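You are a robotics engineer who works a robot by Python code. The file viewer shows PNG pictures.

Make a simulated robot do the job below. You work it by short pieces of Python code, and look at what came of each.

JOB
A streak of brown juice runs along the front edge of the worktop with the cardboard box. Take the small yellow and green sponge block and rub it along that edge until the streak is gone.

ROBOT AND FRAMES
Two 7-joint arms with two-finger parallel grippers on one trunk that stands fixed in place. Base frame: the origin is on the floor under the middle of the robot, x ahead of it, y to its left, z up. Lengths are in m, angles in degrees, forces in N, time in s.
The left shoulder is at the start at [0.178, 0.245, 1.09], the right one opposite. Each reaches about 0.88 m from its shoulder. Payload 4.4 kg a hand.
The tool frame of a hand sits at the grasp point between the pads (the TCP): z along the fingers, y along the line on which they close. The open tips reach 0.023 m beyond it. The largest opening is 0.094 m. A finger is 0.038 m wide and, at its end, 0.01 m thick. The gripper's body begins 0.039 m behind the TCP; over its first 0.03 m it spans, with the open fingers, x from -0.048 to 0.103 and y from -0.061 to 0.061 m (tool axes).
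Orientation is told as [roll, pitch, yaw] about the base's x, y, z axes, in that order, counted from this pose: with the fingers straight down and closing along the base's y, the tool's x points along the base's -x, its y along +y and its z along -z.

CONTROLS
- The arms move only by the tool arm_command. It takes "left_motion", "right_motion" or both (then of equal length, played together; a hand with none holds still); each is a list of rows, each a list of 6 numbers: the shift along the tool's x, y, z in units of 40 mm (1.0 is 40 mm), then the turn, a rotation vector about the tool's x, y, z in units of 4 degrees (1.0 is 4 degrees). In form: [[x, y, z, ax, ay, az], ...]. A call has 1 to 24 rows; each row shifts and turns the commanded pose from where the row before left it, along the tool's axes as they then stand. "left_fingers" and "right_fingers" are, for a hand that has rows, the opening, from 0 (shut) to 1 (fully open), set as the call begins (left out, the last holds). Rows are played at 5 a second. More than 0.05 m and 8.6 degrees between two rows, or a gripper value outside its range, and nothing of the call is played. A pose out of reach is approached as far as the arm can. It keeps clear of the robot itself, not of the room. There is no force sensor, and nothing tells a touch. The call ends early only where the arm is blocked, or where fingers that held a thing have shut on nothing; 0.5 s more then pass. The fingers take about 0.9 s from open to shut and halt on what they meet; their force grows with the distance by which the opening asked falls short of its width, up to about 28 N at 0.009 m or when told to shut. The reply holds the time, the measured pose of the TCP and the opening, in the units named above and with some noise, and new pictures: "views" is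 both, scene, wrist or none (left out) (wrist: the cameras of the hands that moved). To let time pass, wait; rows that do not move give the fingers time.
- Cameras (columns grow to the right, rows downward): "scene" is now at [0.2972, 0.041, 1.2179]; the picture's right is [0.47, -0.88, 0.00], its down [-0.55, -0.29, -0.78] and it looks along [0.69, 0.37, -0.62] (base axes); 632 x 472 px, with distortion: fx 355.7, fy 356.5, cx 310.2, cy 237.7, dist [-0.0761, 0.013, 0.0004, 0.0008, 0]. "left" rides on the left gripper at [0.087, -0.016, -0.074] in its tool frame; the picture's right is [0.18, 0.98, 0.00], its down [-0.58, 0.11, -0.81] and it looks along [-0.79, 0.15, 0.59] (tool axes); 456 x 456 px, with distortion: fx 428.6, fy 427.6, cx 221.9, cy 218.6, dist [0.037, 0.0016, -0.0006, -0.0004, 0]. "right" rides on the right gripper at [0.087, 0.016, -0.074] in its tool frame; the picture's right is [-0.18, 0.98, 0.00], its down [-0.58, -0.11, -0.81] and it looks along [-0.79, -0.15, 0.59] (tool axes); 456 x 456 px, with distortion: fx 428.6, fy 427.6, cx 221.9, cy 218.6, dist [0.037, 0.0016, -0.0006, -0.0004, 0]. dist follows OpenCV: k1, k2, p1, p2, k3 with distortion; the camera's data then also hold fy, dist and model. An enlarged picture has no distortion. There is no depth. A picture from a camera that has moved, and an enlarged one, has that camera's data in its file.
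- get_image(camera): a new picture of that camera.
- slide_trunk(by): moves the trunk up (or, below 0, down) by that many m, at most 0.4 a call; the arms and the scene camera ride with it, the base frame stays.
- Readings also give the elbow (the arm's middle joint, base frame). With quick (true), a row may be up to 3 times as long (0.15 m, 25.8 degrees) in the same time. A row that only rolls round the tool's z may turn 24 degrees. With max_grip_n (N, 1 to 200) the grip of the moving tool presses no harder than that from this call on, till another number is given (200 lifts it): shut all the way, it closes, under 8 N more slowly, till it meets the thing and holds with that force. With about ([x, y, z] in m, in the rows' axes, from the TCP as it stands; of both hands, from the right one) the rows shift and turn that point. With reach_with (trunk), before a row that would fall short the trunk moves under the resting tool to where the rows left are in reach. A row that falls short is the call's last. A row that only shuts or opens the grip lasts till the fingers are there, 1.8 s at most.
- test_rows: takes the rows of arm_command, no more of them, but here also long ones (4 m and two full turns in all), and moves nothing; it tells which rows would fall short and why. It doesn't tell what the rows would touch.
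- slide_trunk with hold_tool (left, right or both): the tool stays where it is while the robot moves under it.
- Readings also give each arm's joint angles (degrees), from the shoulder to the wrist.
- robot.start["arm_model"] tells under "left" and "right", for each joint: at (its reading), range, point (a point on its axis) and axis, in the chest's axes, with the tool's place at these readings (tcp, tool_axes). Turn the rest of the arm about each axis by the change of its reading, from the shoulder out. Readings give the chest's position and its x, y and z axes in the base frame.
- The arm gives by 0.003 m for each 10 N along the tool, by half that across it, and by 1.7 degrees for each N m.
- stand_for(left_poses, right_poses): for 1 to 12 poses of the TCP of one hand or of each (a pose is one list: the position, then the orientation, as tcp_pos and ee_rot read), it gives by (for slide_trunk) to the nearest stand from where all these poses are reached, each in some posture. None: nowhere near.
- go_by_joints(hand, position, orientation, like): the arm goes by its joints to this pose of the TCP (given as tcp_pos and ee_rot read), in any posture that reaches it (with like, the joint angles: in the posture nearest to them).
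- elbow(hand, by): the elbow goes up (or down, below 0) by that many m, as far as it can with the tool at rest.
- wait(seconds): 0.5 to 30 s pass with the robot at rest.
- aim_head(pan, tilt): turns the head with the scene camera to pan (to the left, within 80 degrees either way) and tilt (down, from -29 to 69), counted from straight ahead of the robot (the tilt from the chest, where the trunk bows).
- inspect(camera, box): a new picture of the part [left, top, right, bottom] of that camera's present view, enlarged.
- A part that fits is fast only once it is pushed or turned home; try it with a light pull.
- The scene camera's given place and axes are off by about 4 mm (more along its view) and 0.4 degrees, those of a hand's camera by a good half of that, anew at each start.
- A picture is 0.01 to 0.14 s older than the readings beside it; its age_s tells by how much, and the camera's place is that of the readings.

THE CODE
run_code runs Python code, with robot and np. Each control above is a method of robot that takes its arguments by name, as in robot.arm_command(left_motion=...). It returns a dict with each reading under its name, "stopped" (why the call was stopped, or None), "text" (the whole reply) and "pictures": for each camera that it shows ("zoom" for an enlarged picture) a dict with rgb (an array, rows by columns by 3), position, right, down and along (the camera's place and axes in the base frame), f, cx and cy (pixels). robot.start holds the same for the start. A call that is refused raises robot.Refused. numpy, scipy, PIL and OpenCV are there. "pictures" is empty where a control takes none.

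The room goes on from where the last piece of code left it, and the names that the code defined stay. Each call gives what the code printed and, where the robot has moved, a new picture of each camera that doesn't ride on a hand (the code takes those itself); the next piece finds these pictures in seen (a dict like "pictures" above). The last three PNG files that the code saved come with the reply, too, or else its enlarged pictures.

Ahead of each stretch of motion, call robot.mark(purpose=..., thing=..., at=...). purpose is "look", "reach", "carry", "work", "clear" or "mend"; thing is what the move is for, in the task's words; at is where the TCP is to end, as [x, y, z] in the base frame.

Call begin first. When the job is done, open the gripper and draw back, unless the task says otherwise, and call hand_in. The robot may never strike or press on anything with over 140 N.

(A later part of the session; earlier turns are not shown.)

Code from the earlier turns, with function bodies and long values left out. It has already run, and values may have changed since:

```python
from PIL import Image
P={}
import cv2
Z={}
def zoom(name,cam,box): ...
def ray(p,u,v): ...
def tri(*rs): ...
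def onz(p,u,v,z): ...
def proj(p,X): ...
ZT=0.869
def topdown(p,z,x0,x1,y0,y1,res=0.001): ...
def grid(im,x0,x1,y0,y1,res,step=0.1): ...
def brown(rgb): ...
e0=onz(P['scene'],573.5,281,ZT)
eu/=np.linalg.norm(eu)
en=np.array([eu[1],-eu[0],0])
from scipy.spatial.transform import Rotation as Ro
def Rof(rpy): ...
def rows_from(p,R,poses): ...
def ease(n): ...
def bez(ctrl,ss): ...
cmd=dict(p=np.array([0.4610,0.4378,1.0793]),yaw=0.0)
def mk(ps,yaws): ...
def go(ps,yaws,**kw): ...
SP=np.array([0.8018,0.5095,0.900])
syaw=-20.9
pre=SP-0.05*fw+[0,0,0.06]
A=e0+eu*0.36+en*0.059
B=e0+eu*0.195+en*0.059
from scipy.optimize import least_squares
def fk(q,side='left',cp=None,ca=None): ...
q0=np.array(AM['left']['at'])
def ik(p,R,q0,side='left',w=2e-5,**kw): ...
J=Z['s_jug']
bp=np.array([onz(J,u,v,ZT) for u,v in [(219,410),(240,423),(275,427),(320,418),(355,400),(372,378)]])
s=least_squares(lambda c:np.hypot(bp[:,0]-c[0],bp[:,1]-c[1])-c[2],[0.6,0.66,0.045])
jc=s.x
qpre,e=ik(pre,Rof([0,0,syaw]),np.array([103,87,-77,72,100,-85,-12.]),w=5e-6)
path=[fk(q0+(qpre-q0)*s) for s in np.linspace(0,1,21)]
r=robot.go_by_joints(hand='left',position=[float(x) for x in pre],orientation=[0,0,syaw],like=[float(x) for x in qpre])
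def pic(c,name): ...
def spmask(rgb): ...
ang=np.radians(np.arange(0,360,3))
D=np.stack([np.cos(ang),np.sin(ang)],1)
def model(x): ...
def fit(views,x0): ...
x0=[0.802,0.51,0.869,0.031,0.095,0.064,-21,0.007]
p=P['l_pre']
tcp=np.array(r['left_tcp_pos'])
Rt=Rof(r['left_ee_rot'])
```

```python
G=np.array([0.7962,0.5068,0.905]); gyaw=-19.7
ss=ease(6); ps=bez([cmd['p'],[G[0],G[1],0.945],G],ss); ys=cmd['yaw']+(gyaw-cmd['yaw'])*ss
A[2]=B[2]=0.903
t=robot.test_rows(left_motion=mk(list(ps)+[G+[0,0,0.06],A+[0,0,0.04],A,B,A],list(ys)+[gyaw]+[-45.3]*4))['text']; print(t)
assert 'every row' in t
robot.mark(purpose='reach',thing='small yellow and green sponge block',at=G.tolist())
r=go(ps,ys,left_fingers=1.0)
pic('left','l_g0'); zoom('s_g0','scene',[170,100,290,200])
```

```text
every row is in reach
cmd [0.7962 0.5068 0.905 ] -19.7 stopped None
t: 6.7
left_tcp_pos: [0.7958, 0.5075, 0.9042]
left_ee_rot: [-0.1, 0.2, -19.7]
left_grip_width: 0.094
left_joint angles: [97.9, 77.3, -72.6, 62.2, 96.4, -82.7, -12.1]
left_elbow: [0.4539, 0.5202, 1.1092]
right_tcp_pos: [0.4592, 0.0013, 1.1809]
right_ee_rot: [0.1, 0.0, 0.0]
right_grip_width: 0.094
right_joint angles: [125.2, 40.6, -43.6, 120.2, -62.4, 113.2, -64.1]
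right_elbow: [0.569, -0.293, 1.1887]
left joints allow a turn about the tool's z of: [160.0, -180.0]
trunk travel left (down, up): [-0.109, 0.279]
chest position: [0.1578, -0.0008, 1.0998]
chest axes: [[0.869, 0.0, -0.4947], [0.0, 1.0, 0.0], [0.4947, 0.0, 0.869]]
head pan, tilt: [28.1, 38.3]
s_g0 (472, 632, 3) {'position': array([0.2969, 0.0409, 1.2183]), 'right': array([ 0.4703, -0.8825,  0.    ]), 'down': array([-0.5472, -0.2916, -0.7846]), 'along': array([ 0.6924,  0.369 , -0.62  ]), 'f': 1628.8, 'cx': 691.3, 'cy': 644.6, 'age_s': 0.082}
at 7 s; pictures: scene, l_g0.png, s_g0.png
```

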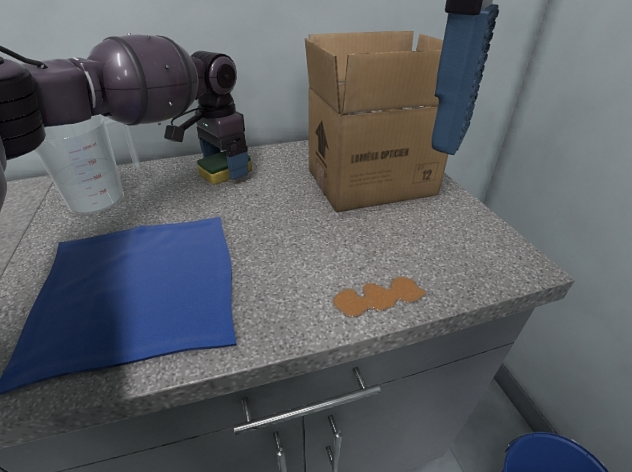

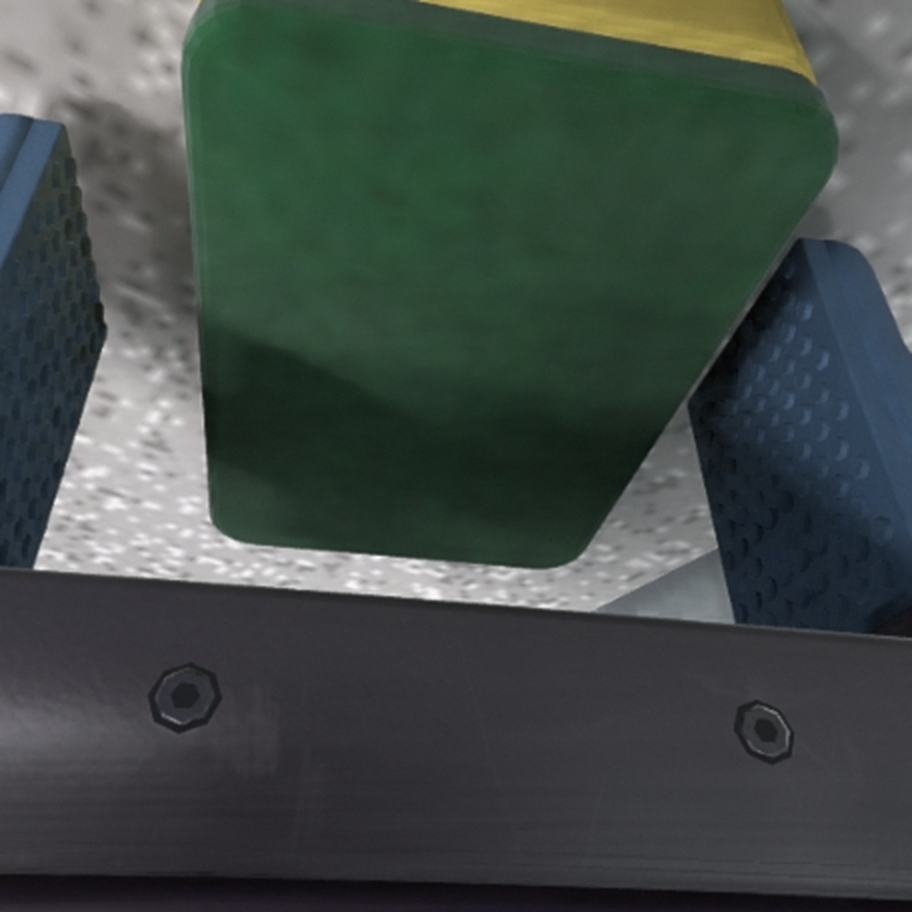

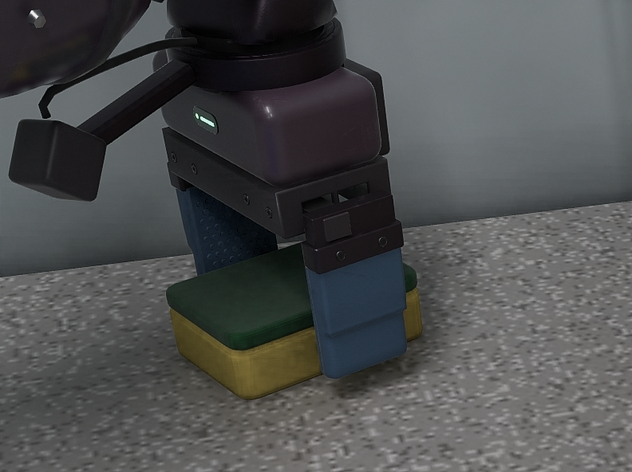

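```python
robot.mark(purpose='reach',thing='small yellow and green sponge block',at=G.tolist())
r=go([G],[gyaw],left_fingers=0.0)
pic('left','l_g1'); zoom('s_g1','scene',[170,100,290,200])
```

```text
cmd [0.7962 0.5068 0.905 ] -19.7 stopped None
t: 8.8
left_tcp_pos: [0.7952, 0.5053, 0.9055]
left_ee_rot: [-0.1, 0.2, -19.7]
left_grip_width: 0.029
left_joint angles: [97.8, 77.4, -72.5, 62.5, 96.3, -82.7, -11.9]
left_elbow: [0.4539, 0.5202, 1.1092]
right_tcp_pos: [0.4593, 0.0013, 1.1807]
right_ee_rot: [0.1, 0.0, 0.0]
right_grip_width: 0.094
right_joint angles: [125.2, 40.6, -43.6, 120.2, -62.4, 113.2, -64.1]
right_elbow: [0.569, -0.293, 1.1887]
left joints allow a turn about the tool's z of: [160.0, -180.0]
trunk travel left (down, up): [-0.109, 0.279]
chest position: [0.1577, -0.0009, 1.0998]
chest axes: [[0.869, 0.0, -0.4948], [0.0, 1.0, 0.0001], [0.4948, -0.0001, 0.869]]
head pan, tilt: [28.1, 38.3]
s_g1 (472, 632, 3) {'position': array([0.2969, 0.0408, 1.2182]), 'right': array([ 0.4703, -0.8825,  0.    ]), 'down': array([-0.5471, -0.2915, -0.7847]), 'along': array([ 0.6925,  0.369 , -0.6199]), 'f': 1628.8, 'cx': 691.3, 'cy': 644.6, 'age_s': 0.082}
at 9 s; pictures: scene, l_g1.png, s_g1.png
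```

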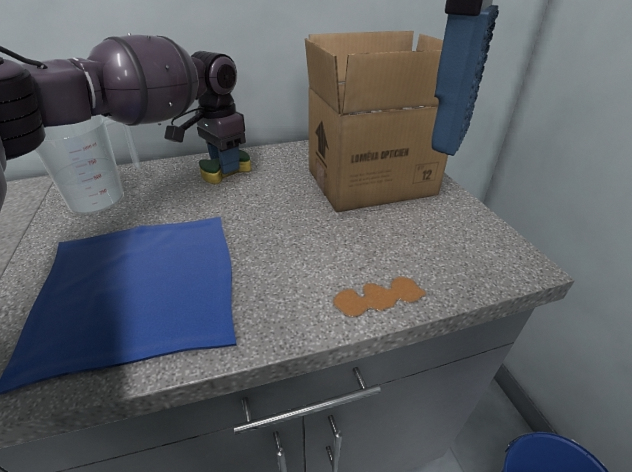

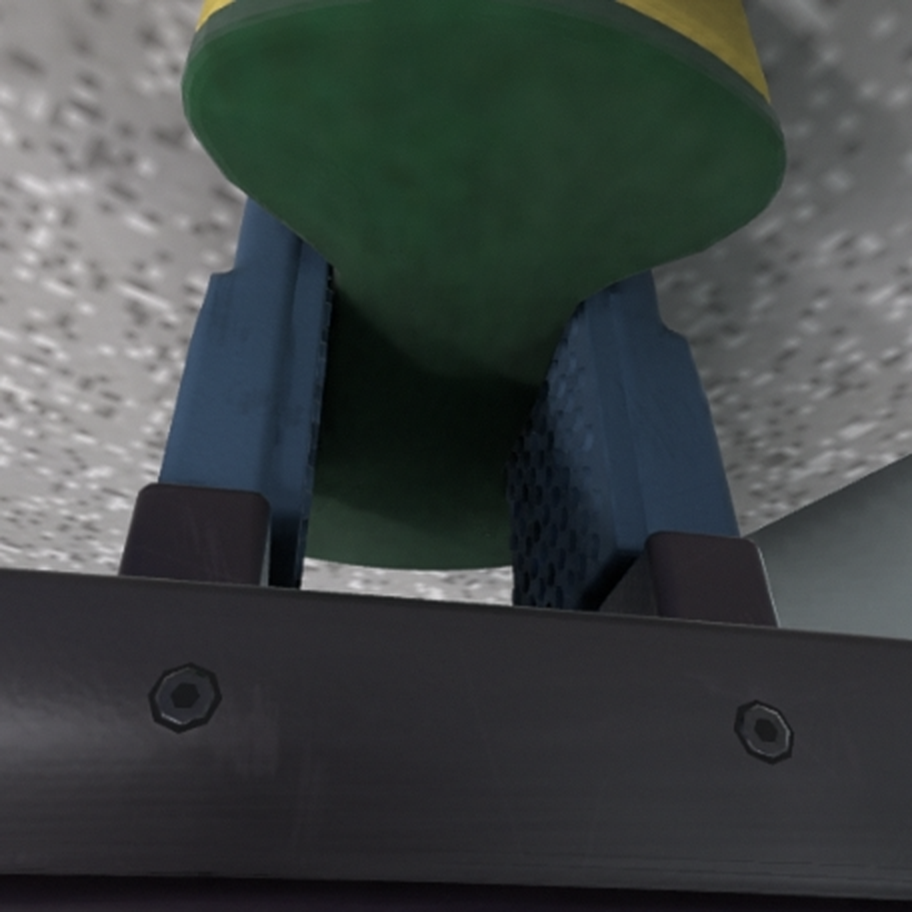

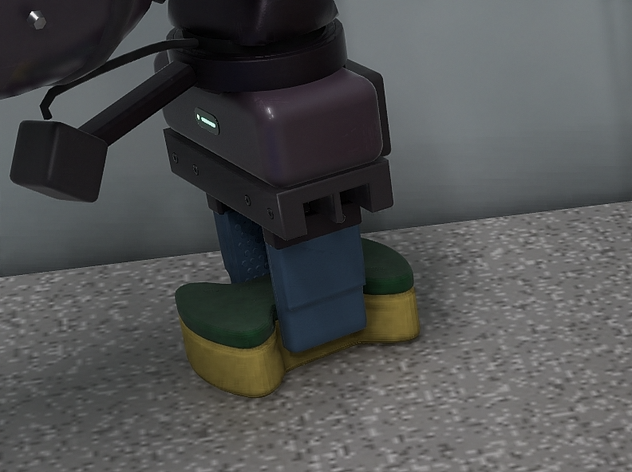

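```python
for nm in ('s_st','r_st'):
  for z in (0.869,0.873):
    m=brown(Z[nm]['rgb']); cs,_=cv2.findContours(m,cv2.RETR_EXTERNAL,cv2.CHAIN_APPROX_NONE); c=max(cs,key=cv2.contourArea)[:,0]
    s=np.array([onz(Z[nm],u,v,z) for u,v in c[::3]])-e0
    print(nm,z,(s@eu).min().round(4),(s@eu).max().round(4),(s@en).min().round(4),(s@en).max().round(4))
def W(al,inn,z):
    q=e0+eu*al+en*inn; q[2]=z; return q
wyaw=-45.3
A=W(0.385,0.056,0.903)
ss=ease(20); ps=bez([G,G+[0,0,0.06],G+[0,0,0.07],A+[0,0,0.07],A+[0,0,0.06],A],ss); ys=gyaw+(wyaw-gyaw)*np.clip((ss-0.05)/0.85,0,1)
print(ps.round(3))
t=robot.test_rows(left_motion=mk(ps,ys))['text']; print(t); assert 'every row' in t
robot.mark(purpose='carry',thing='small yellow and green sponge block',at=A.tolist())
r=go(ps,ys)
pic('left','l_a'); zoom('s_a','scene',[240,220,440,370]); pic('right','r_a')
```

```text
s_st 0.869 0.216 0.3401 0.035 0.0831
s_st 0.873 0.2188 0.3414 0.0321 0.0796
r_st 0.869 0.2155 0.3401 0.0348 0.0832
r_st 0.873 0.2173 0.3406 0.0326 0.0804
[[0.796 0.507 0.908]
 [0.796 0.507 0.917]
 [0.794 0.504 0.93 ]
 [0.786 0.494 0.944]
 [0.772 0.476 0.953]
 [0.755 0.455 0.959]
 [0.736 0.43  0.963]
 [0.715 0.403 0.965]
 [0.693 0.375 0.966]
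 [0.67  0.346 0.966]
 [0.647 0.317 0.966]
 [0.625 0.289 0.964]
 [0.604 0.262 0.961]
 [0.585 0.237 0.957]
 [0.568 0.216 0.951]
 [0.555 0.198 0.942]
 [0.547 0.188 0.928]
 [0.545 0.185 0.915]
 [0.544 0.185 0.906]
 [0.544 0.185 0.903]]
every row is in reach
cmd [0.5444 0.1852 0.903 ] -45.3 stopped None
t: 13.3
left_tcp_pos: [0.5439, 0.1832, 0.9052]
left_ee_rot: [-0.1, 0.0, -45.2]
left_grip_width: 0.0234
left_joint angles: [100.8, 76.9, -73.3, 133.6, 86.8, -82.0, 35.4]
left_elbow: [0.4596, 0.5178, 1.1177]
right_tcp_pos: [0.4594, 0.0012, 1.1803]
right_ee_rot: [0.1, 0.1, 0.0]
right_grip_width: 0.094
right_joint angles: [125.3, 40.6, -43.6, 120.2, -62.3, 113.2, -64.0]
right_elbow: [0.5657, -0.2937, 1.1906]
left joints allow a turn about the tool's z of: [200.0, -130.0]
trunk travel left (down, up): [-0.109, 0.279]
chest position: [0.1581, -0.0009, 1.0992]
chest axes: [[0.868, 0.0001, -0.4966], [0.0, 1.0, 0.0001], [0.4966, -0.0001, 0.868]]
head pan, tilt: [28.1, 38.3]
s_a (472, 632, 3) {'position': array([0.2974, 0.0408, 1.2175]), 'right': array([ 0.4703, -0.8825,  0.    ]), 'down': array([-0.547 , -0.2915, -0.7847]), 'along': array([ 0.6925,  0.369 , -0.6199]), 'f': 1102.7, 'cx': 221.3, 'cy': 55.2, 'age_s': 0.083}
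at 13 s; pictures: scene, l_a.png, s_a.png, r_a.png
```

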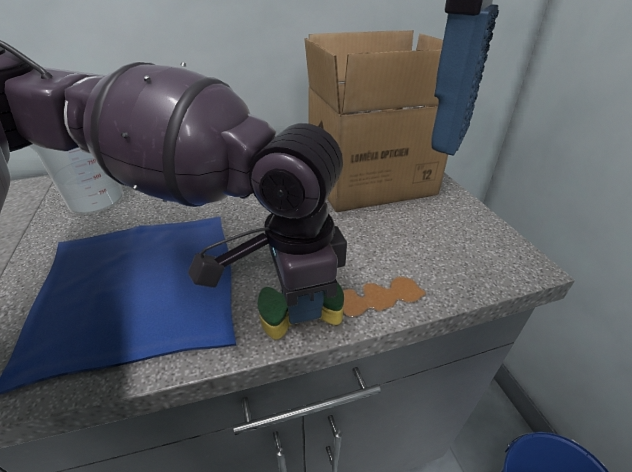

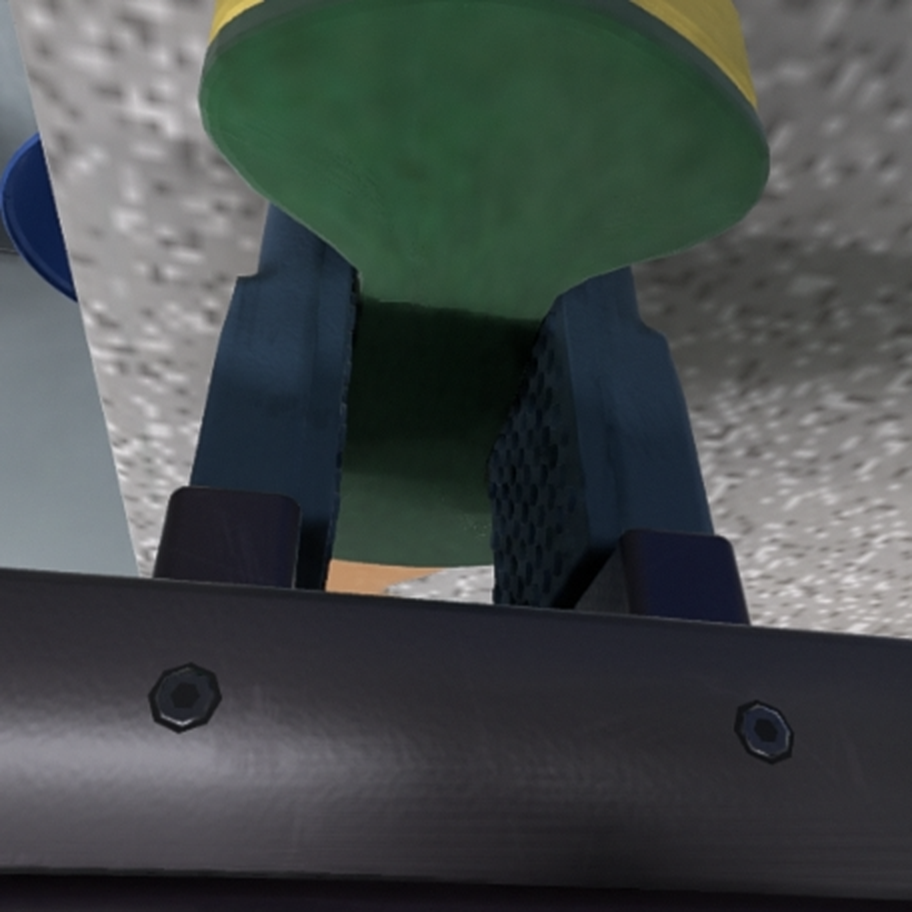

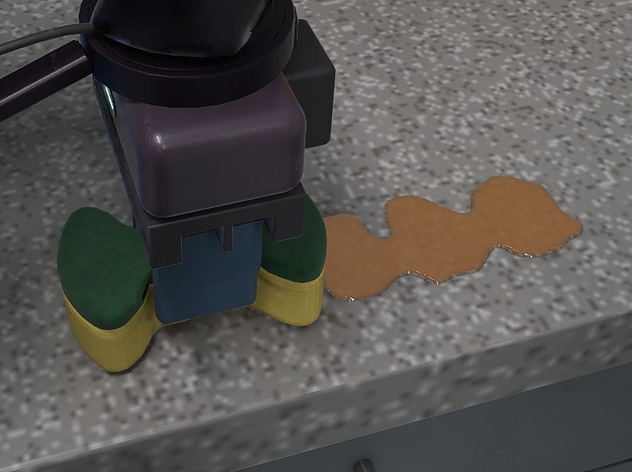

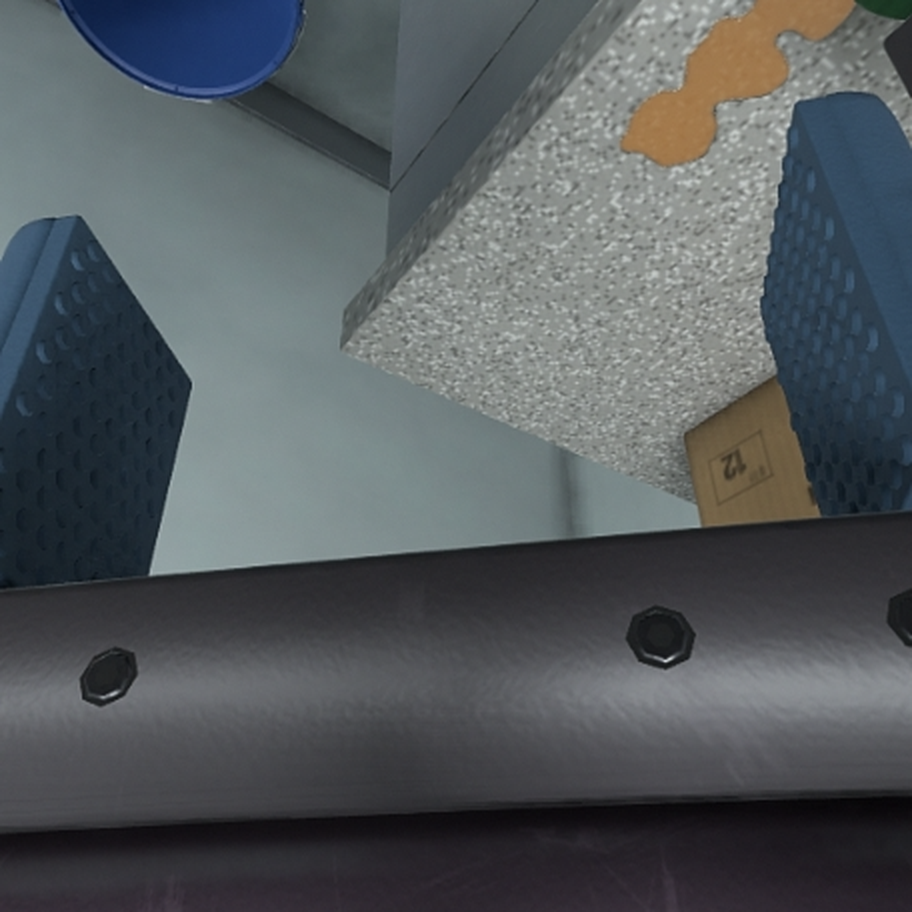

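```python
B=W(0.19,0.056,0.9025)
ss=ease(12); ps=A+(B-A)*ss[:,None]; ys=[wyaw]*len(ps)
t=robot.test_rows(left_motion=mk(ps,ys))['text']; print(t); assert 'every row' in t
robot.mark(purpose='work',thing='streak of brown juice',at=B.tolist())
r=go(ps,ys)
pic('left','l_b'); zoom('s_b','scene',[290,220,490,370])
```

```text
every row is in reach
cmd [0.6816 0.0466 0.9025] -45.3 stopped None
t: 16.3
left_tcp_pos: [0.6818, 0.0457, 0.9041]
left_ee_rot: [-0.1, 0.1, -45.2]
left_grip_width: 0.0234
left_joint angles: [108.3, 49.5, -74.4, 100.0, 87.2, -86.9, 29.4]
left_elbow: [0.559, 0.3692, 1.0871]
right_tcp_pos: [0.4591, 0.0014, 1.1807]
right_ee_rot: [0.1, 0.0, 0.0]
right_grip_width: 0.094
right_joint angles: [125.4, 40.6, -43.6, 120.2, -62.3, 113.3, -64.0]
right_elbow: [0.573, -0.2916, 1.191]
left joints allow a turn about the tool's z of: [200.0, -140.0]
trunk travel left (down, up): [-0.109, 0.279]
chest position: [0.158, -0.0008, 1.0994]
chest axes: [[0.8682, 0.0, -0.4961], [0.0, 1.0, 0.0], [0.4961, 0.0, 0.8682]]
head pan, tilt: [28.1, 38.3]
s_b (472, 632, 3) {'position': array([0.2972, 0.041 , 1.2177]), 'right': array([ 4.703e-01, -8.825e-01,  2.000e-04]), 'down': array([-0.547 , -0.2916, -0.7847]), 'along': array([ 0.6925,  0.3689, -0.6199]), 'f': 1092.5, 'cx': 63.3, 'cy': 55.2, 'age_s': 0.099}
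at 16 s; pictures: scene, l_b.png, s_b.png
```

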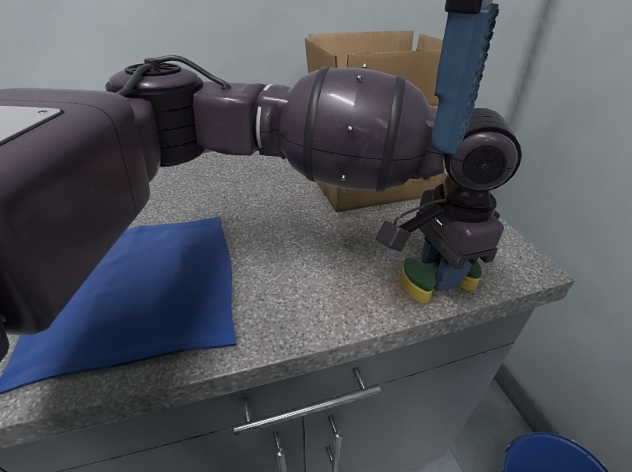

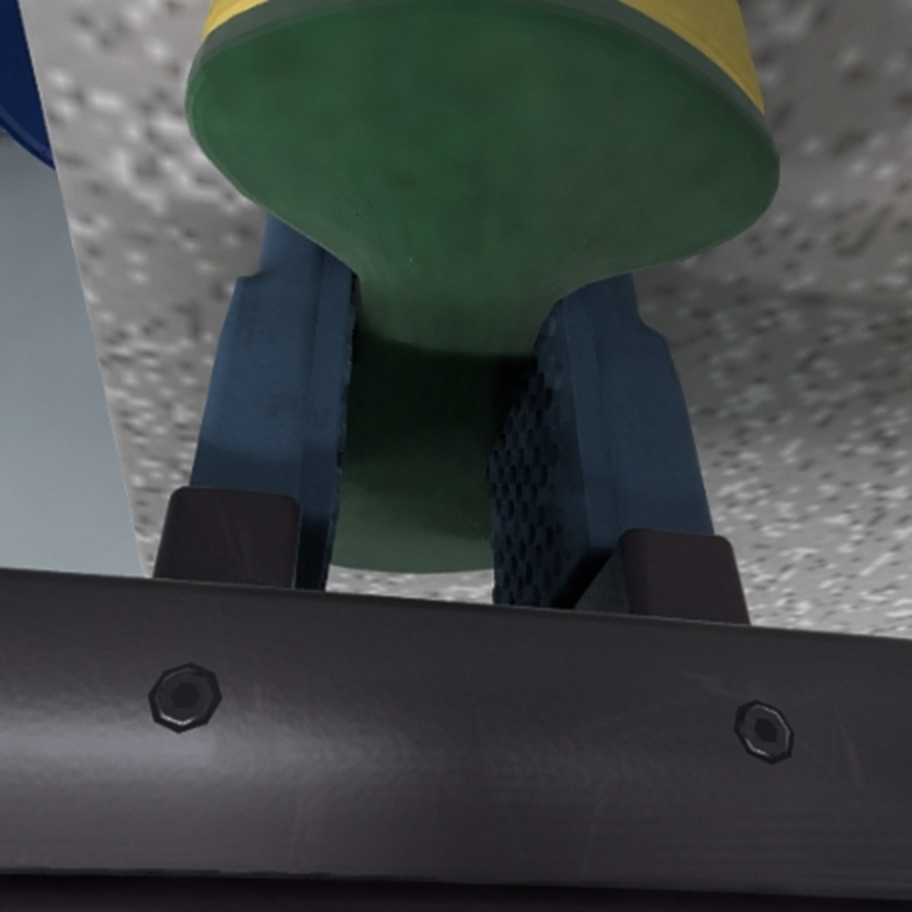

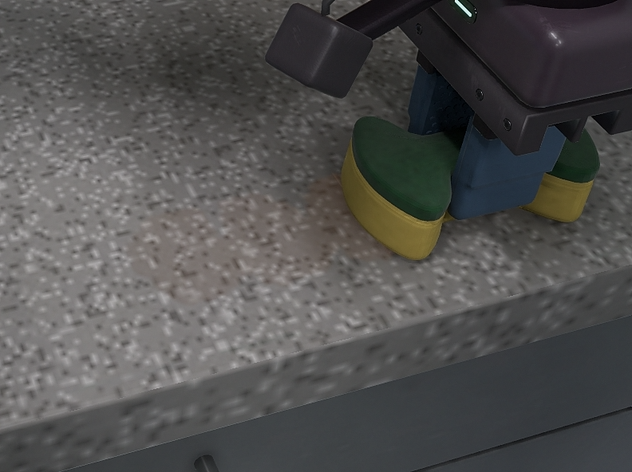

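```python
def stroke(a0,i0,a1,i1,z,n=11):
    ss=ease(n); k=np.clip(np.arange(1,n+1)/2.0,0,1)
    return [W(a0+(a1-a0)*s,i0+(i1-i0)*kk,z) for s,kk in zip(ss,k)]
ps=stroke(0.19,0.056,0.365,0.067,0.902)+stroke(0.365,0.067,0.175,0.050,0.902); ys=[wyaw]*len(ps)
t=robot.test_rows(left_motion=mk(ps,ys))['text']; print(t); assert 'every row' in t
robot.mark(purpose='work',thing='streak of brown juice',at=ps[-1].tolist())
r=go(ps,ys)
zoom('s_c','scene',[290,220,490,370])
def chroma(p,name,s=4,g=14):
    f=cv2.GaussianBlur(p['rgb'].astype(np.float32),(0,0),s); c=(f[...,0]-f[...,2])/(f.sum(2)+1)*300
    c=c-np.median(c); im=np.clip(100+g*c,0,255).astype(np.uint8); Image.fromarray(im).save(name+'.png'); return c
c1=chroma(Z['s_b'],'cb'); c2=chroma(Z['s_c'],'cc')
```

```text
every row is in reach
cmd [0.6879 0.0317 0.902 ] -45.3 stopped None
t: 21.0
left_tcp_pos: [0.6869, 0.0338, 0.9029]
left_ee_rot: [-0.1, 0.1, -45.3]
left_grip_width: 0.0234
left_joint angles: [108.6, 47.3, -74.7, 97.3, 87.1, -86.9, 28.8]
left_elbow: [0.5617, 0.3539, 1.0817]
right_tcp_pos: [0.459, 0.0014, 1.1808]
right_ee_rot: [0.1, 0.0, 0.0]
right_grip_width: 0.094
right_joint angles: [125.0, 40.6, -43.7, 120.2, -62.5, 113.2, -64.2]
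right_elbow: [0.569, -0.2931, 1.1953]
left joints allow a turn about the tool's z of: [200.0, -140.0]
trunk travel left (down, up): [-0.109, 0.279]
chest position: [0.1584, -0.0002, 1.1013]
chest axes: [[0.87, -0.0001, -0.493], [0.0, 1.0, -0.0001], [0.493, 0.0001, 0.87]]
head pan, tilt: [28.1, 38.3]
s_c (472, 632, 3) {'position': array([0.2961, 0.041 , 1.2189]), 'right': array([ 4.703e-01, -8.825e-01,  2.000e-04]), 'down': array([-0.5469, -0.2917, -0.7847]), 'along': array([ 0.6926,  0.3689, -0.6199]), 'f': 1092.5, 'cx': 63.3, 'cy': 55.2, 'age_s': 0.083}
at 21 s; pictures: scene, s_c.png, cb.png, cc.png
```

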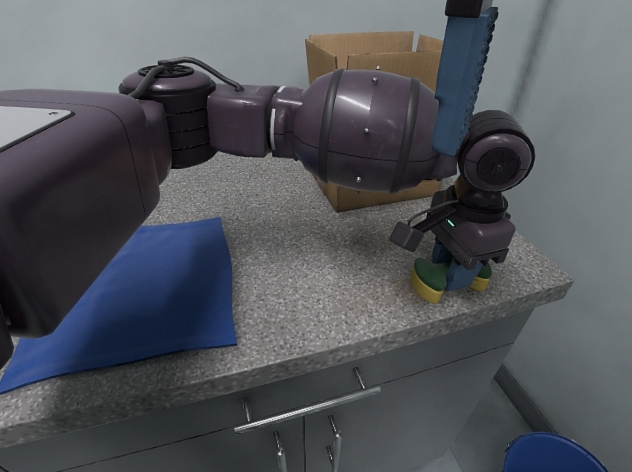

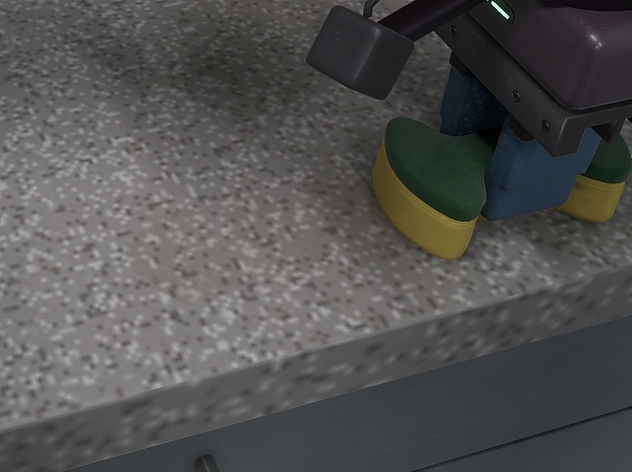

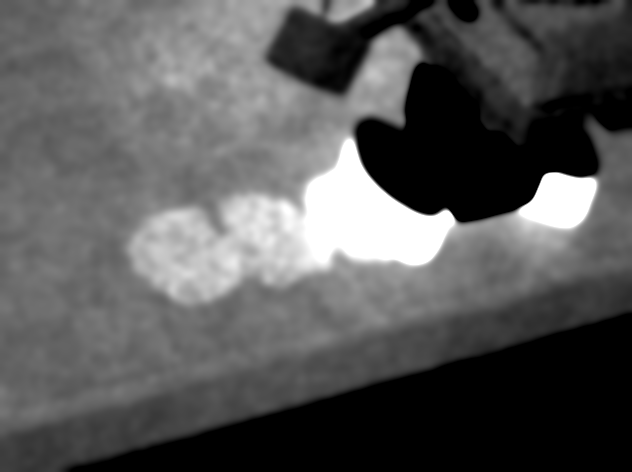

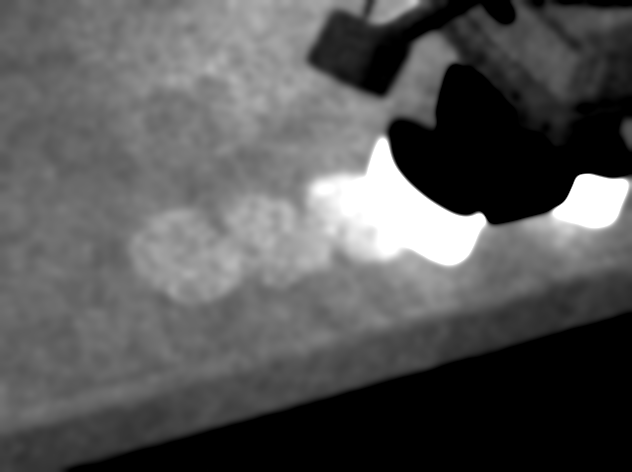

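```python
ps=stroke(0.175,0.050,0.37,0.058,0.901)+stroke(0.37,0.058,0.165,0.066,0.901); ys=[wyaw]*len(ps)
t=robot.test_rows(left_motion=mk(ps,ys))['text']; print(t); assert 'every row' in t
robot.mark(purpose='work',thing='streak of brown juice',at=ps[-1].tolist())
r=go(ps,ys)
zoom('s_d','scene',[290,220,490,370]); c3=chroma(Z['s_d'],'cd')
for c in (c1,c2,c3):
    bg=(c[235:275,70:110].mean()+c[315:335,180:260].mean())/2
    print([round(float(x-bg),2) for x in (c[235:275,160:210].mean(),c[215:260,250:290].mean(),c[185:215,318:335].mean())])
```

```text
every row is in reach
cmd [0.7063 0.0359 0.901 ] -45.3 stopped None
t: 25.7
left_tcp_pos: [0.7058, 0.0366, 0.9018]
left_ee_rot: [-0.2, 0.3, -45.1]
left_grip_width: 0.0235
left_joint angles: [109.2, 46.9, -75.0, 93.8, 87.6, -86.8, 25.8]
left_elbow: [0.564, 0.3548, 1.0878]
right_tcp_pos: [0.4576, 0.0015, 1.1808]
right_ee_rot: [0.1, 0.0, 0.0]
right_grip_width: 0.094
right_joint angles: [125.3, 40.6, -43.6, 120.2, -62.3, 113.3, -64.0]
right_elbow: [0.569, -0.2931, 1.1953]
left joints allow a turn about the tool's z of: [190.0, -140.0]
trunk travel left (down, up): [-0.109, 0.279]
chest position: [0.1582, -0.0008, 1.0998]
chest axes: [[0.8689, 0.0, -0.495], [0.0, 1.0, -0.0001], [0.495, 0.0001, 0.8689]]
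head pan, tilt: [28.1, 38.3]
s_d (472, 632, 3) {'position': array([0.2966, 0.0411, 1.2181]), 'right': array([ 4.703e-01, -8.825e-01,  3.000e-04]), 'down': array([-0.5468, -0.2917, -0.7848]), 'along': array([ 0.6927,  0.3689, -0.6197]), 'f': 1092.5, 'cx': 63.3, 'cy': 55.2, 'age_s': 0.083}
[5.91, 7.55, 20.36]
[3.33, 4.26, 9.26]
[1.76, 2.2, 4.67]
at 26 s; pictures: scene, s_d.png, cd.png
```

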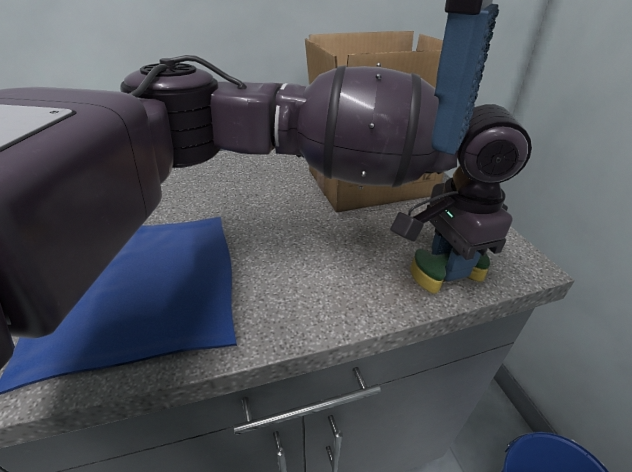

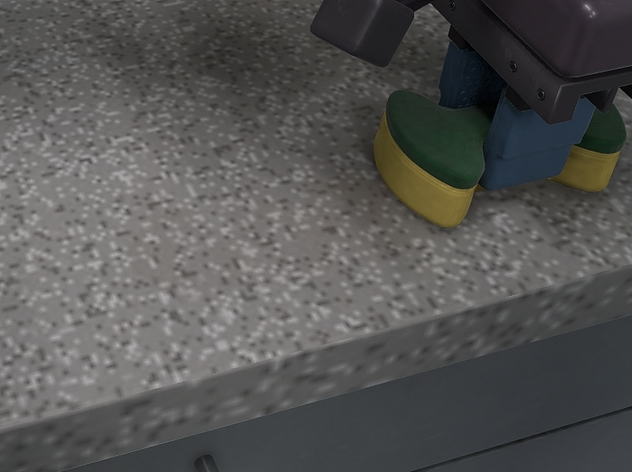

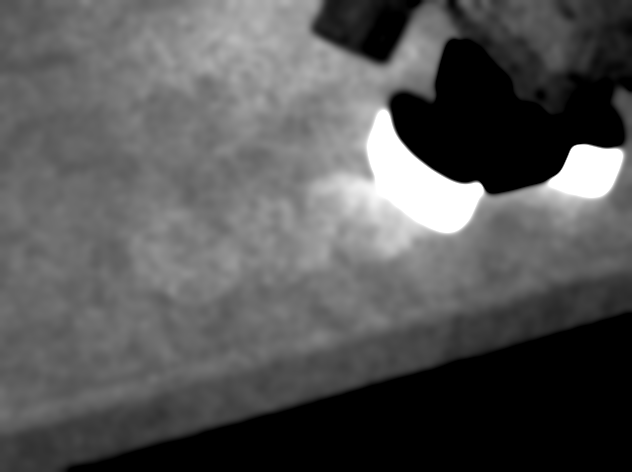

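```python
robot.mark(purpose='work',thing='streak of brown juice',at=W(0.165,0.058,0.9005).tolist())
for i0 in (0.066,0.058):
    ps=stroke(0.165,i0,0.37,0.056,0.9005)+stroke(0.37,0.056,0.165,0.058,0.9005); ys=[wyaw]*len(ps)
    r=go(ps,ys)
    if r['stopped']: break
zoom('s_e','scene',[290,220,490,370]); c4=chroma(Z['s_e'],'ce'); pic('left','l_e')
for c in (c3,c4):
    bg=(c[235:275,70:110].mean()+c[315:335,180:260].mean())/2
    print([round(float(x-bg),2) for x in (c[235:275,160:210].mean(),c[215:260,250:290].mean(),c[185:215,318:335].mean())])
```

```text
cmd [0.7006 0.0302 0.9005] -45.3 stopped None
t: 30.5
left_tcp_pos: [0.6984, 0.0311, 0.9024]
left_ee_rot: [0.0, 0.2, -45.2]
left_grip_width: 0.0235
left_joint angles: [109.0, 46.4, -74.9, 94.6, 87.4, -86.8, 27.0]
left_elbow: [0.5652, 0.3517, 1.0868]
right_tcp_pos: [0.4576, 0.0015, 1.1809]
right_ee_rot: [0.1, 0.0, 0.0]
right_grip_width: 0.094
right_joint angles: [125.1, 40.6, -43.6, 120.2, -62.4, 113.2, -64.1]
right_elbow: [0.569, -0.2931, 1.1953]
left joints allow a turn about the tool's z of: [190.0, -140.0]
trunk travel left (down, up): [-0.109, 0.279]
chest position: [0.1572, -0.0003, 1.101]
chest axes: [[0.8699, -0.0001, -0.4933], [0.0, 1.0, -0.0001], [0.4933, 0.0001, 0.8699]]
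head pan, tilt: [28.1, 38.3]
cmd [0.7006 0.0302 0.9005] -45.3 stopped None
t: 35.2
left_tcp_pos: [0.6987, 0.0309, 0.9026]
left_ee_rot: [0.0, 0.2, -45.2]
left_grip_width: 0.0234
left_joint angles: [109.0, 46.4, -74.7, 94.6, 87.3, -87.0, 27.0]
left_elbow: [0.5652, 0.3517, 1.0868]
right_tcp_pos: [0.4576, 0.0015, 1.1809]
right_ee_rot: [0.1, 0.0, 0.0]
right_grip_width: 0.094
right_joint angles: [125.1, 40.6, -43.6, 120.2, -62.4, 113.2, -64.1]
right_elbow: [0.569, -0.2931, 1.1953]
left joints allow a turn about the tool's z of: [190.0, -140.0]
trunk travel left (down, up): [-0.109, 0.279]
chest position: [0.1574, -0.0003, 1.1008]
chest axes: [[0.8697, 0.0, -0.4937], [0.0, 1.0, 0.0], [0.4937, 0.0001, 0.8697]]
head pan, tilt: [28.1, 38.3]
s_e (472, 632, 3) {'position': array([0.2962, 0.041 , 1.2187]), 'right': array([ 4.703e-01, -8.825e-01,  3.000e-04]), 'down': array([-0.5468, -0.2917, -0.7848]), 'along': array([ 0.6927,  0.369 , -0.6197]), 'f': 1092.5, 'cx': 63.3, 'cy': 55.2, 'age_s': 0.084}
[1.76, 2.2, 4.67]
[0.48, 0.86, 2.23]
at 35 s; pictures: scene, s_e.png, ce.png, l_e.png
```

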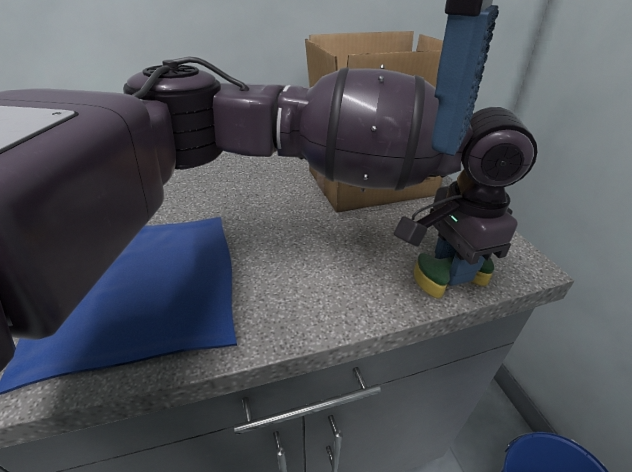

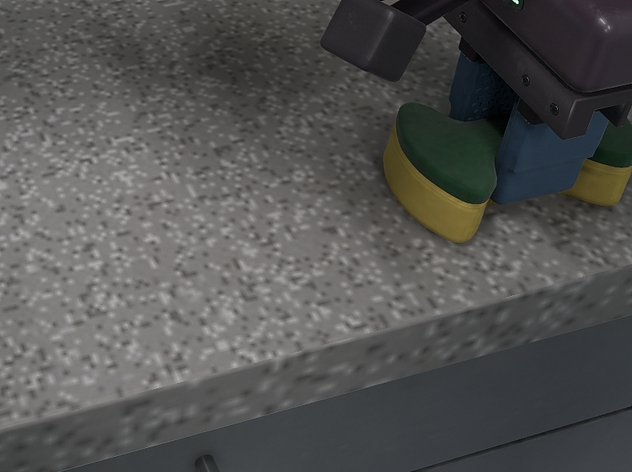

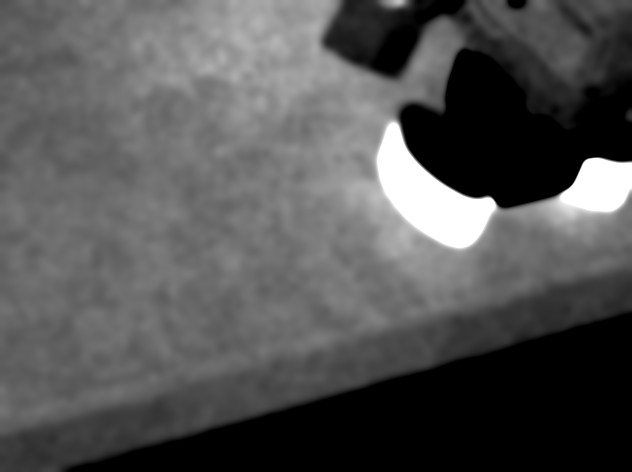

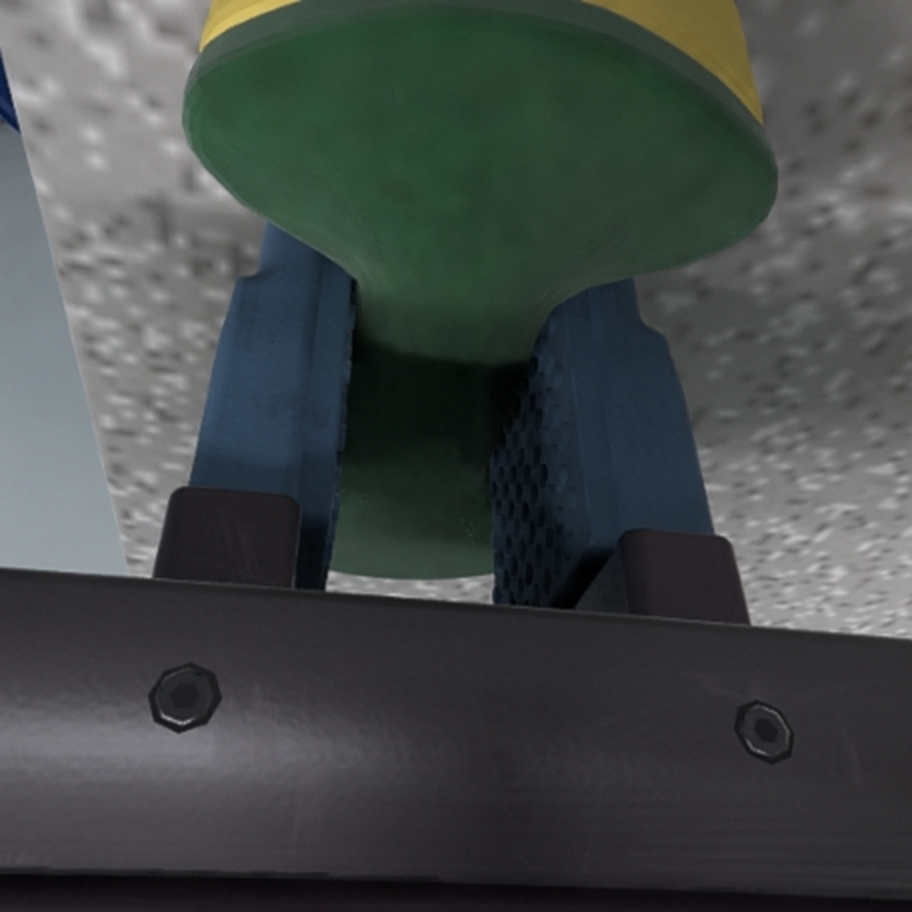

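```python
ps=stroke(0.165,0.058,0.385,0.058,0.9005,n=12); ys=[wyaw]*len(ps)
robot.mark(purpose='work',thing='streak of brown juice',at=ps[-1].tolist())
r=go(ps,ys)
zoom('s_f','scene',[310,220,510,370]); c5=chroma(Z['s_f'],'cf',g=20); zoom('r_f','right',[220,0,440,170])
```

```text
cmd [0.5458 0.1866 0.9005] -45.3 stopped None
t: 38.0
left_tcp_pos: [0.5459, 0.1863, 0.902]
left_ee_rot: [0.0, -0.3, -45.3]
left_grip_width: 0.0235
left_joint angles: [100.2, 77.0, -73.7, 133.1, 86.1, -81.4, 34.8]
left_elbow: [0.4551, 0.5207, 1.1164]
right_tcp_pos: [0.458, 0.0011, 1.1807]
right_ee_rot: [0.1, 0.0, 0.0]
right_grip_width: 0.094
right_joint angles: [125.1, 40.6, -43.6, 120.2, -62.4, 113.2, -64.1]
right_elbow: [0.569, -0.2931, 1.1953]
left joints allow a turn about the tool's z of: [200.0, -130.0]
trunk travel left (down, up): [-0.109, 0.279]
chest position: [0.1576, -0.0007, 1.1008]
chest axes: [[0.8695, 0.0002, -0.4939], [0.0, 1.0, 0.0003], [0.4939, -0.0003, 0.8695]]
head pan, tilt: [28.1, 38.3]
s_f (472, 632, 3) {'position': array([0.2965, 0.0406, 1.2186]), 'right': array([ 4.703e-01, -8.825e-01, -2.000e-04]), 'down': array([-0.547 , -0.2914, -0.7848]), 'along': array([ 0.6925,  0.3692, -0.6198]), 'f': 1088.0, 'cx': 0.7, 'cy': 55.3, 'age_s': 0.084}
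r_f (456, 456, 3) {'position': array([0.3719, 0.0166, 1.2551]), 'right': array([1.841e-01, 9.829e-01, 3.000e-04]), 'down': array([ 0.581 , -0.109 ,  0.8065]), 'along': array([ 0.7928, -0.1483, -0.5912]), 'f': 896.6, 'cx': 3.9, 'cy': 497.0, 'age_s': 0.093}
at 38 s; pictures: scene, s_f.png, cf.png, r_f.png
```

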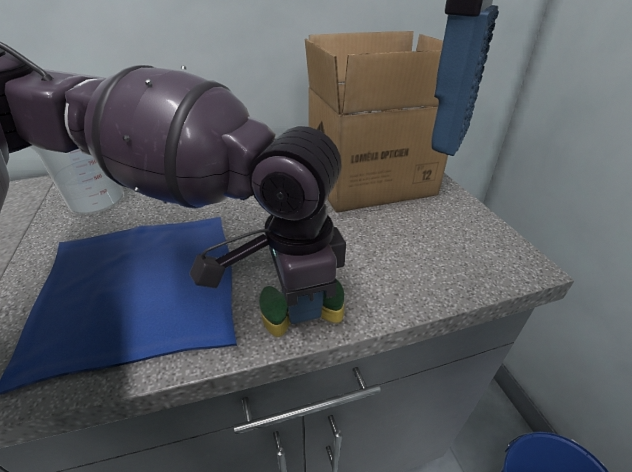

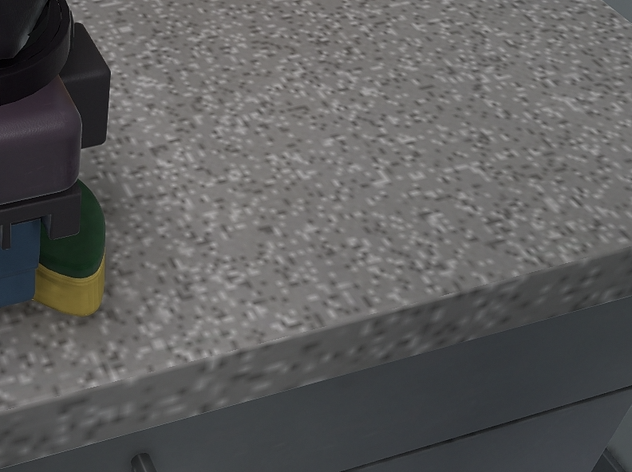

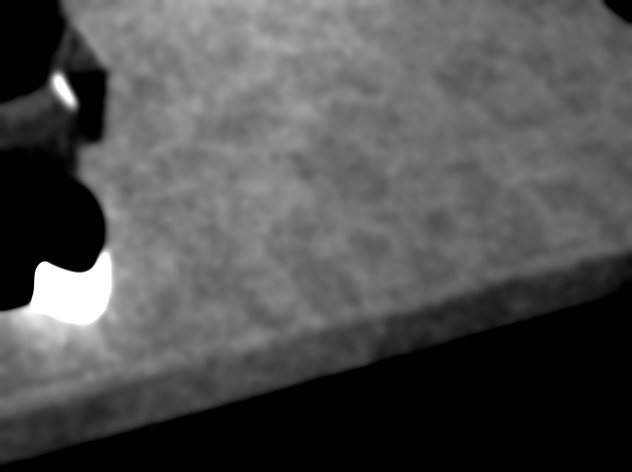

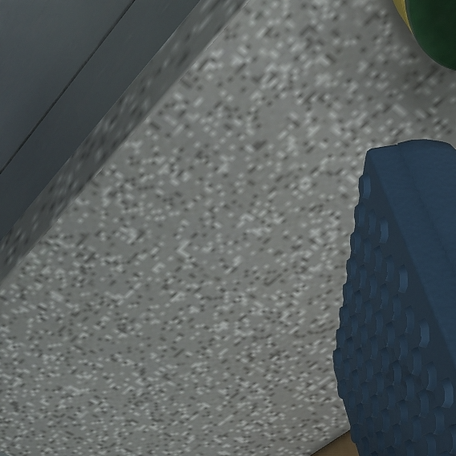

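```python
A=cmd['p'].copy(); G2=G.copy(); G2[2]=0.903
ss=ease(20); ps=bez([A,A+[0,0,0.06],A+[0,0,0.07],G2+[0,0,0.07],G2+[0,0,0.06],G2],ss); ys=wyaw+(gyaw-wyaw)*np.clip((ss-0.1)/0.8,0,1)
t=robot.test_rows(left_motion=mk(ps,ys))['text']; print(t); assert 'every row' in t
robot.mark(purpose='carry',thing='small yellow and green sponge block',at=G2.tolist())
r=go(ps,ys)
zoom('s_h','scene',[170,100,290,200]); zoom('s_i','scene',[250,220,490,390]); chroma(Z['s_i'],'ci',g=20)
```

```text
every row is in reach
cmd [0.7962 0.5068 0.903 ] -19.7 stopped None
t: 42.5
left_tcp_pos: [0.7957, 0.5074, 0.9069]
left_ee_rot: [0.1, 0.0, -19.7]
left_grip_width: 0.0232
left_joint angles: [97.4, 77.2, -71.6, 62.2, 95.7, -82.8, -12.0]
left_elbow: [0.4489, 0.5232, 1.1088]
right_tcp_pos: [0.4588, 0.0007, 1.1802]
right_ee_rot: [0.1, 0.0, 0.0]
right_grip_width: 0.094
right_joint angles: [125.1, 40.6, -43.6, 120.2, -62.4, 113.2, -64.1]
right_elbow: [0.5705, -0.2914, 1.1923]
left joints allow a turn about the tool's z of: [160.0, -180.0]
trunk travel left (down, up): [-0.109, 0.279]
chest position: [0.1575, -0.0007, 1.1007]
chest axes: [[0.8694, 0.0002, -0.4941], [0.0, 1.0, 0.0003], [0.4941, -0.0003, 0.8694]]
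head pan, tilt: [28.1, 38.3]
s_h (472, 632, 3) {'position': array([0.2963, 0.0406, 1.2185]), 'right': array([ 0.4703, -0.8825,  0.    ]), 'down': array([-0.5468, -0.2914, -0.7849]), 'along': array([ 0.6927,  0.3692, -0.6196]), 'f': 1628.8, 'cx': 691.3, 'cy': 644.6, 'age_s': 0.084}
s_i (472, 632, 3) {'position': array([0.2963, 0.0406, 1.2185]), 'right': array([ 0.4703, -0.8825,  0.    ]), 'down': array([-0.5468, -0.2914, -0.7849]), 'along': array([ 0.6927,  0.3692, -0.6196]), 'f': 911.1, 'cx': 156.8, 'cy': 58.3, 'age_s': 0.084}
at 43 s; pictures: scene, s_h.png, s_i.png, ci.png
```

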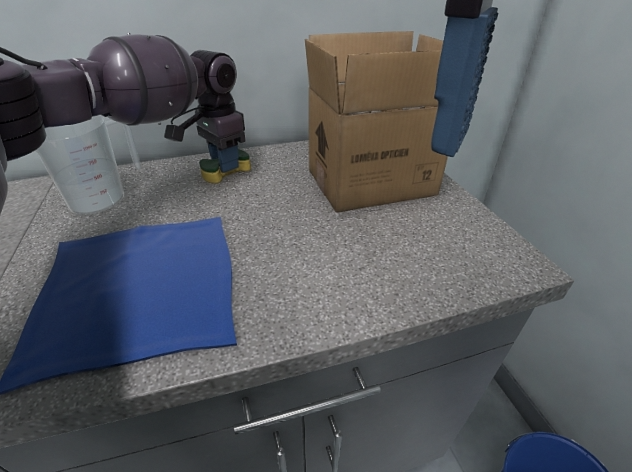

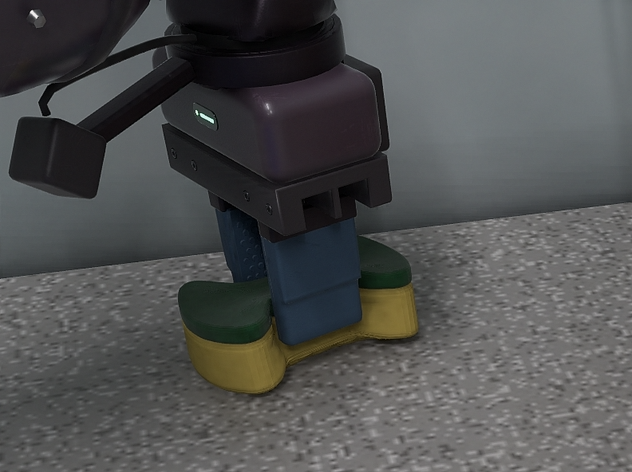

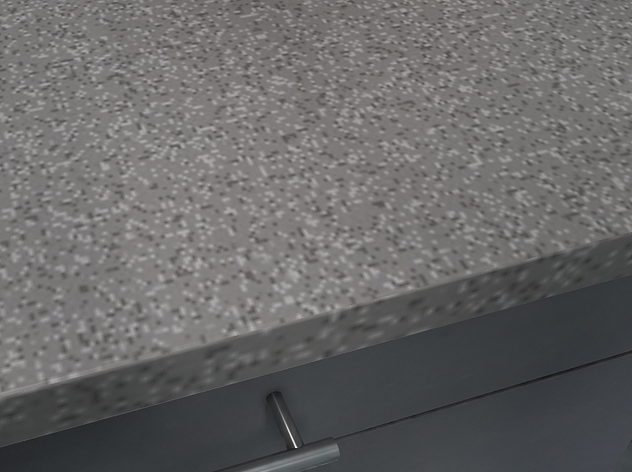

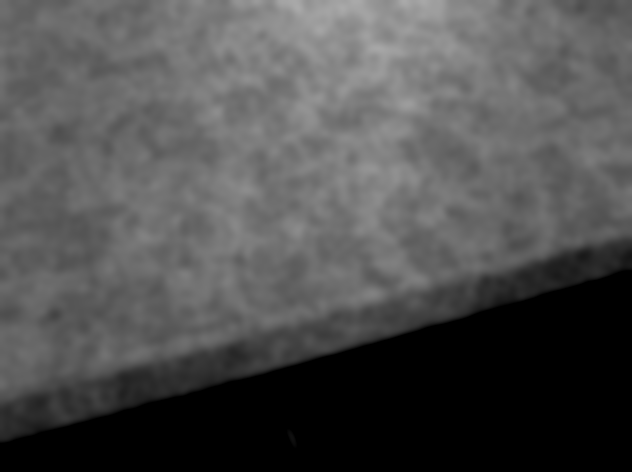

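```python
E=np.array([0.68,0.46,1.03])
robot.mark(purpose='clear',thing='small yellow and green sponge block',at=E.tolist())
ss=ease(10); ps=bez([G2,G2+[0,0,0.07],G2+[0,0,0.11],E],ss); ys=[gyaw]*10
t=robot.test_rows(left_motion=mk(ps,ys))['text']; print(t); assert 'every row' in t
r=go([G2],[gyaw],left_fingers=1.0)
assert r['left_grip_width']>0.085
r=go(ps,ys)
zoom('s_sp2','scene',[184,126,264,206]); pic('scene','s_end')
d=np.abs(P['s_end']['rgb'].astype(int)-P['scene']['rgb'].astype(int)).clip(0,85)*3
Image.fromarray(d.astype(np.uint8)).save('diff.png')
```

```text
every row is in reach
cmd [0.7962 0.5068 0.903 ] -19.7 stopped None
t: 43.7
left_tcp_pos: [0.7958, 0.5077, 0.9037]
left_ee_rot: [0.2, 0.1, -19.7]
left_grip_width: 0.094
left_joint angles: [97.2, 77.2, -71.6, 62.3, 95.6, -82.6, -11.9]
left_elbow: [0.4513, 0.5197, 1.1069]
right_tcp_pos: [0.4596, 0.0006, 1.1801]
right_ee_rot: [0.1, 0.0, 0.0]
right_grip_width: 0.094
right_joint angles: [125.2, 40.5, -43.6, 120.2, -62.4, 113.3, -64.0]
right_elbow: [0.57, -0.2934, 1.1921]
left joints allow a turn about the tool's z of: [160.0, -180.0]
trunk travel left (down, up): [-0.109, 0.279]
chest position: [0.1597, 0.0003, 1.1002]
chest axes: [[0.8688, 0.0, -0.4951], [0.0, 1.0, 0.0], [0.4951, 0.0, 0.8688]]
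head pan, tilt: [28.1, 38.3]
cmd [0.68 0.46 1.03] -19.7 stopped None
t: 46.2
left_tcp_pos: [0.6808, 0.4602, 1.0299]
left_ee_rot: [0.2, 0.0, -19.7]
left_grip_width: 0.094
left_joint angles: [104.8, 97.3, -70.1, 95.8, 101.9, -90.4, 4.8]
left_elbow: [0.3532, 0.5693, 1.1849]
right_tcp_pos: [0.4587, 0.002, 1.1805]
right_ee_rot: [0.1, 0.0, 0.0]
right_grip_width: 0.094
right_joint angles: [125.1, 40.5, -43.6, 120.2, -62.4, 113.2, -64.1]
right_elbow: [0.57, -0.2934, 1.1921]
left joints allow a turn about the tool's z of: [170.0, -160.0]
trunk travel left (down, up): [-0.109, 0.279]
chest position: [0.1578, -0.0001, 1.1008]
chest axes: [[0.8699, 0.0001, -0.4932], [0.0, 1.0, 0.0002], [0.4932, -0.0001, 0.8699]]
head pan, tilt: [28.1, 38.3]
s_sp2 (472, 632, 3) {'position': array([0.2961, 0.0408, 1.2188]), 'right': array([ 4.704e-01, -8.825e-01,  1.000e-04]), 'down': array([-0.5469, -0.2915, -0.7848]), 'along': array([ 0.6926,  0.3691, -0.6197]), 'f': 2055.1, 'cx': 821.0, 'cy': 655.7, 'age_s': 0.084}
at 46 s; pictures: scene, s_sp2.png, s_end.png, diff.png
```

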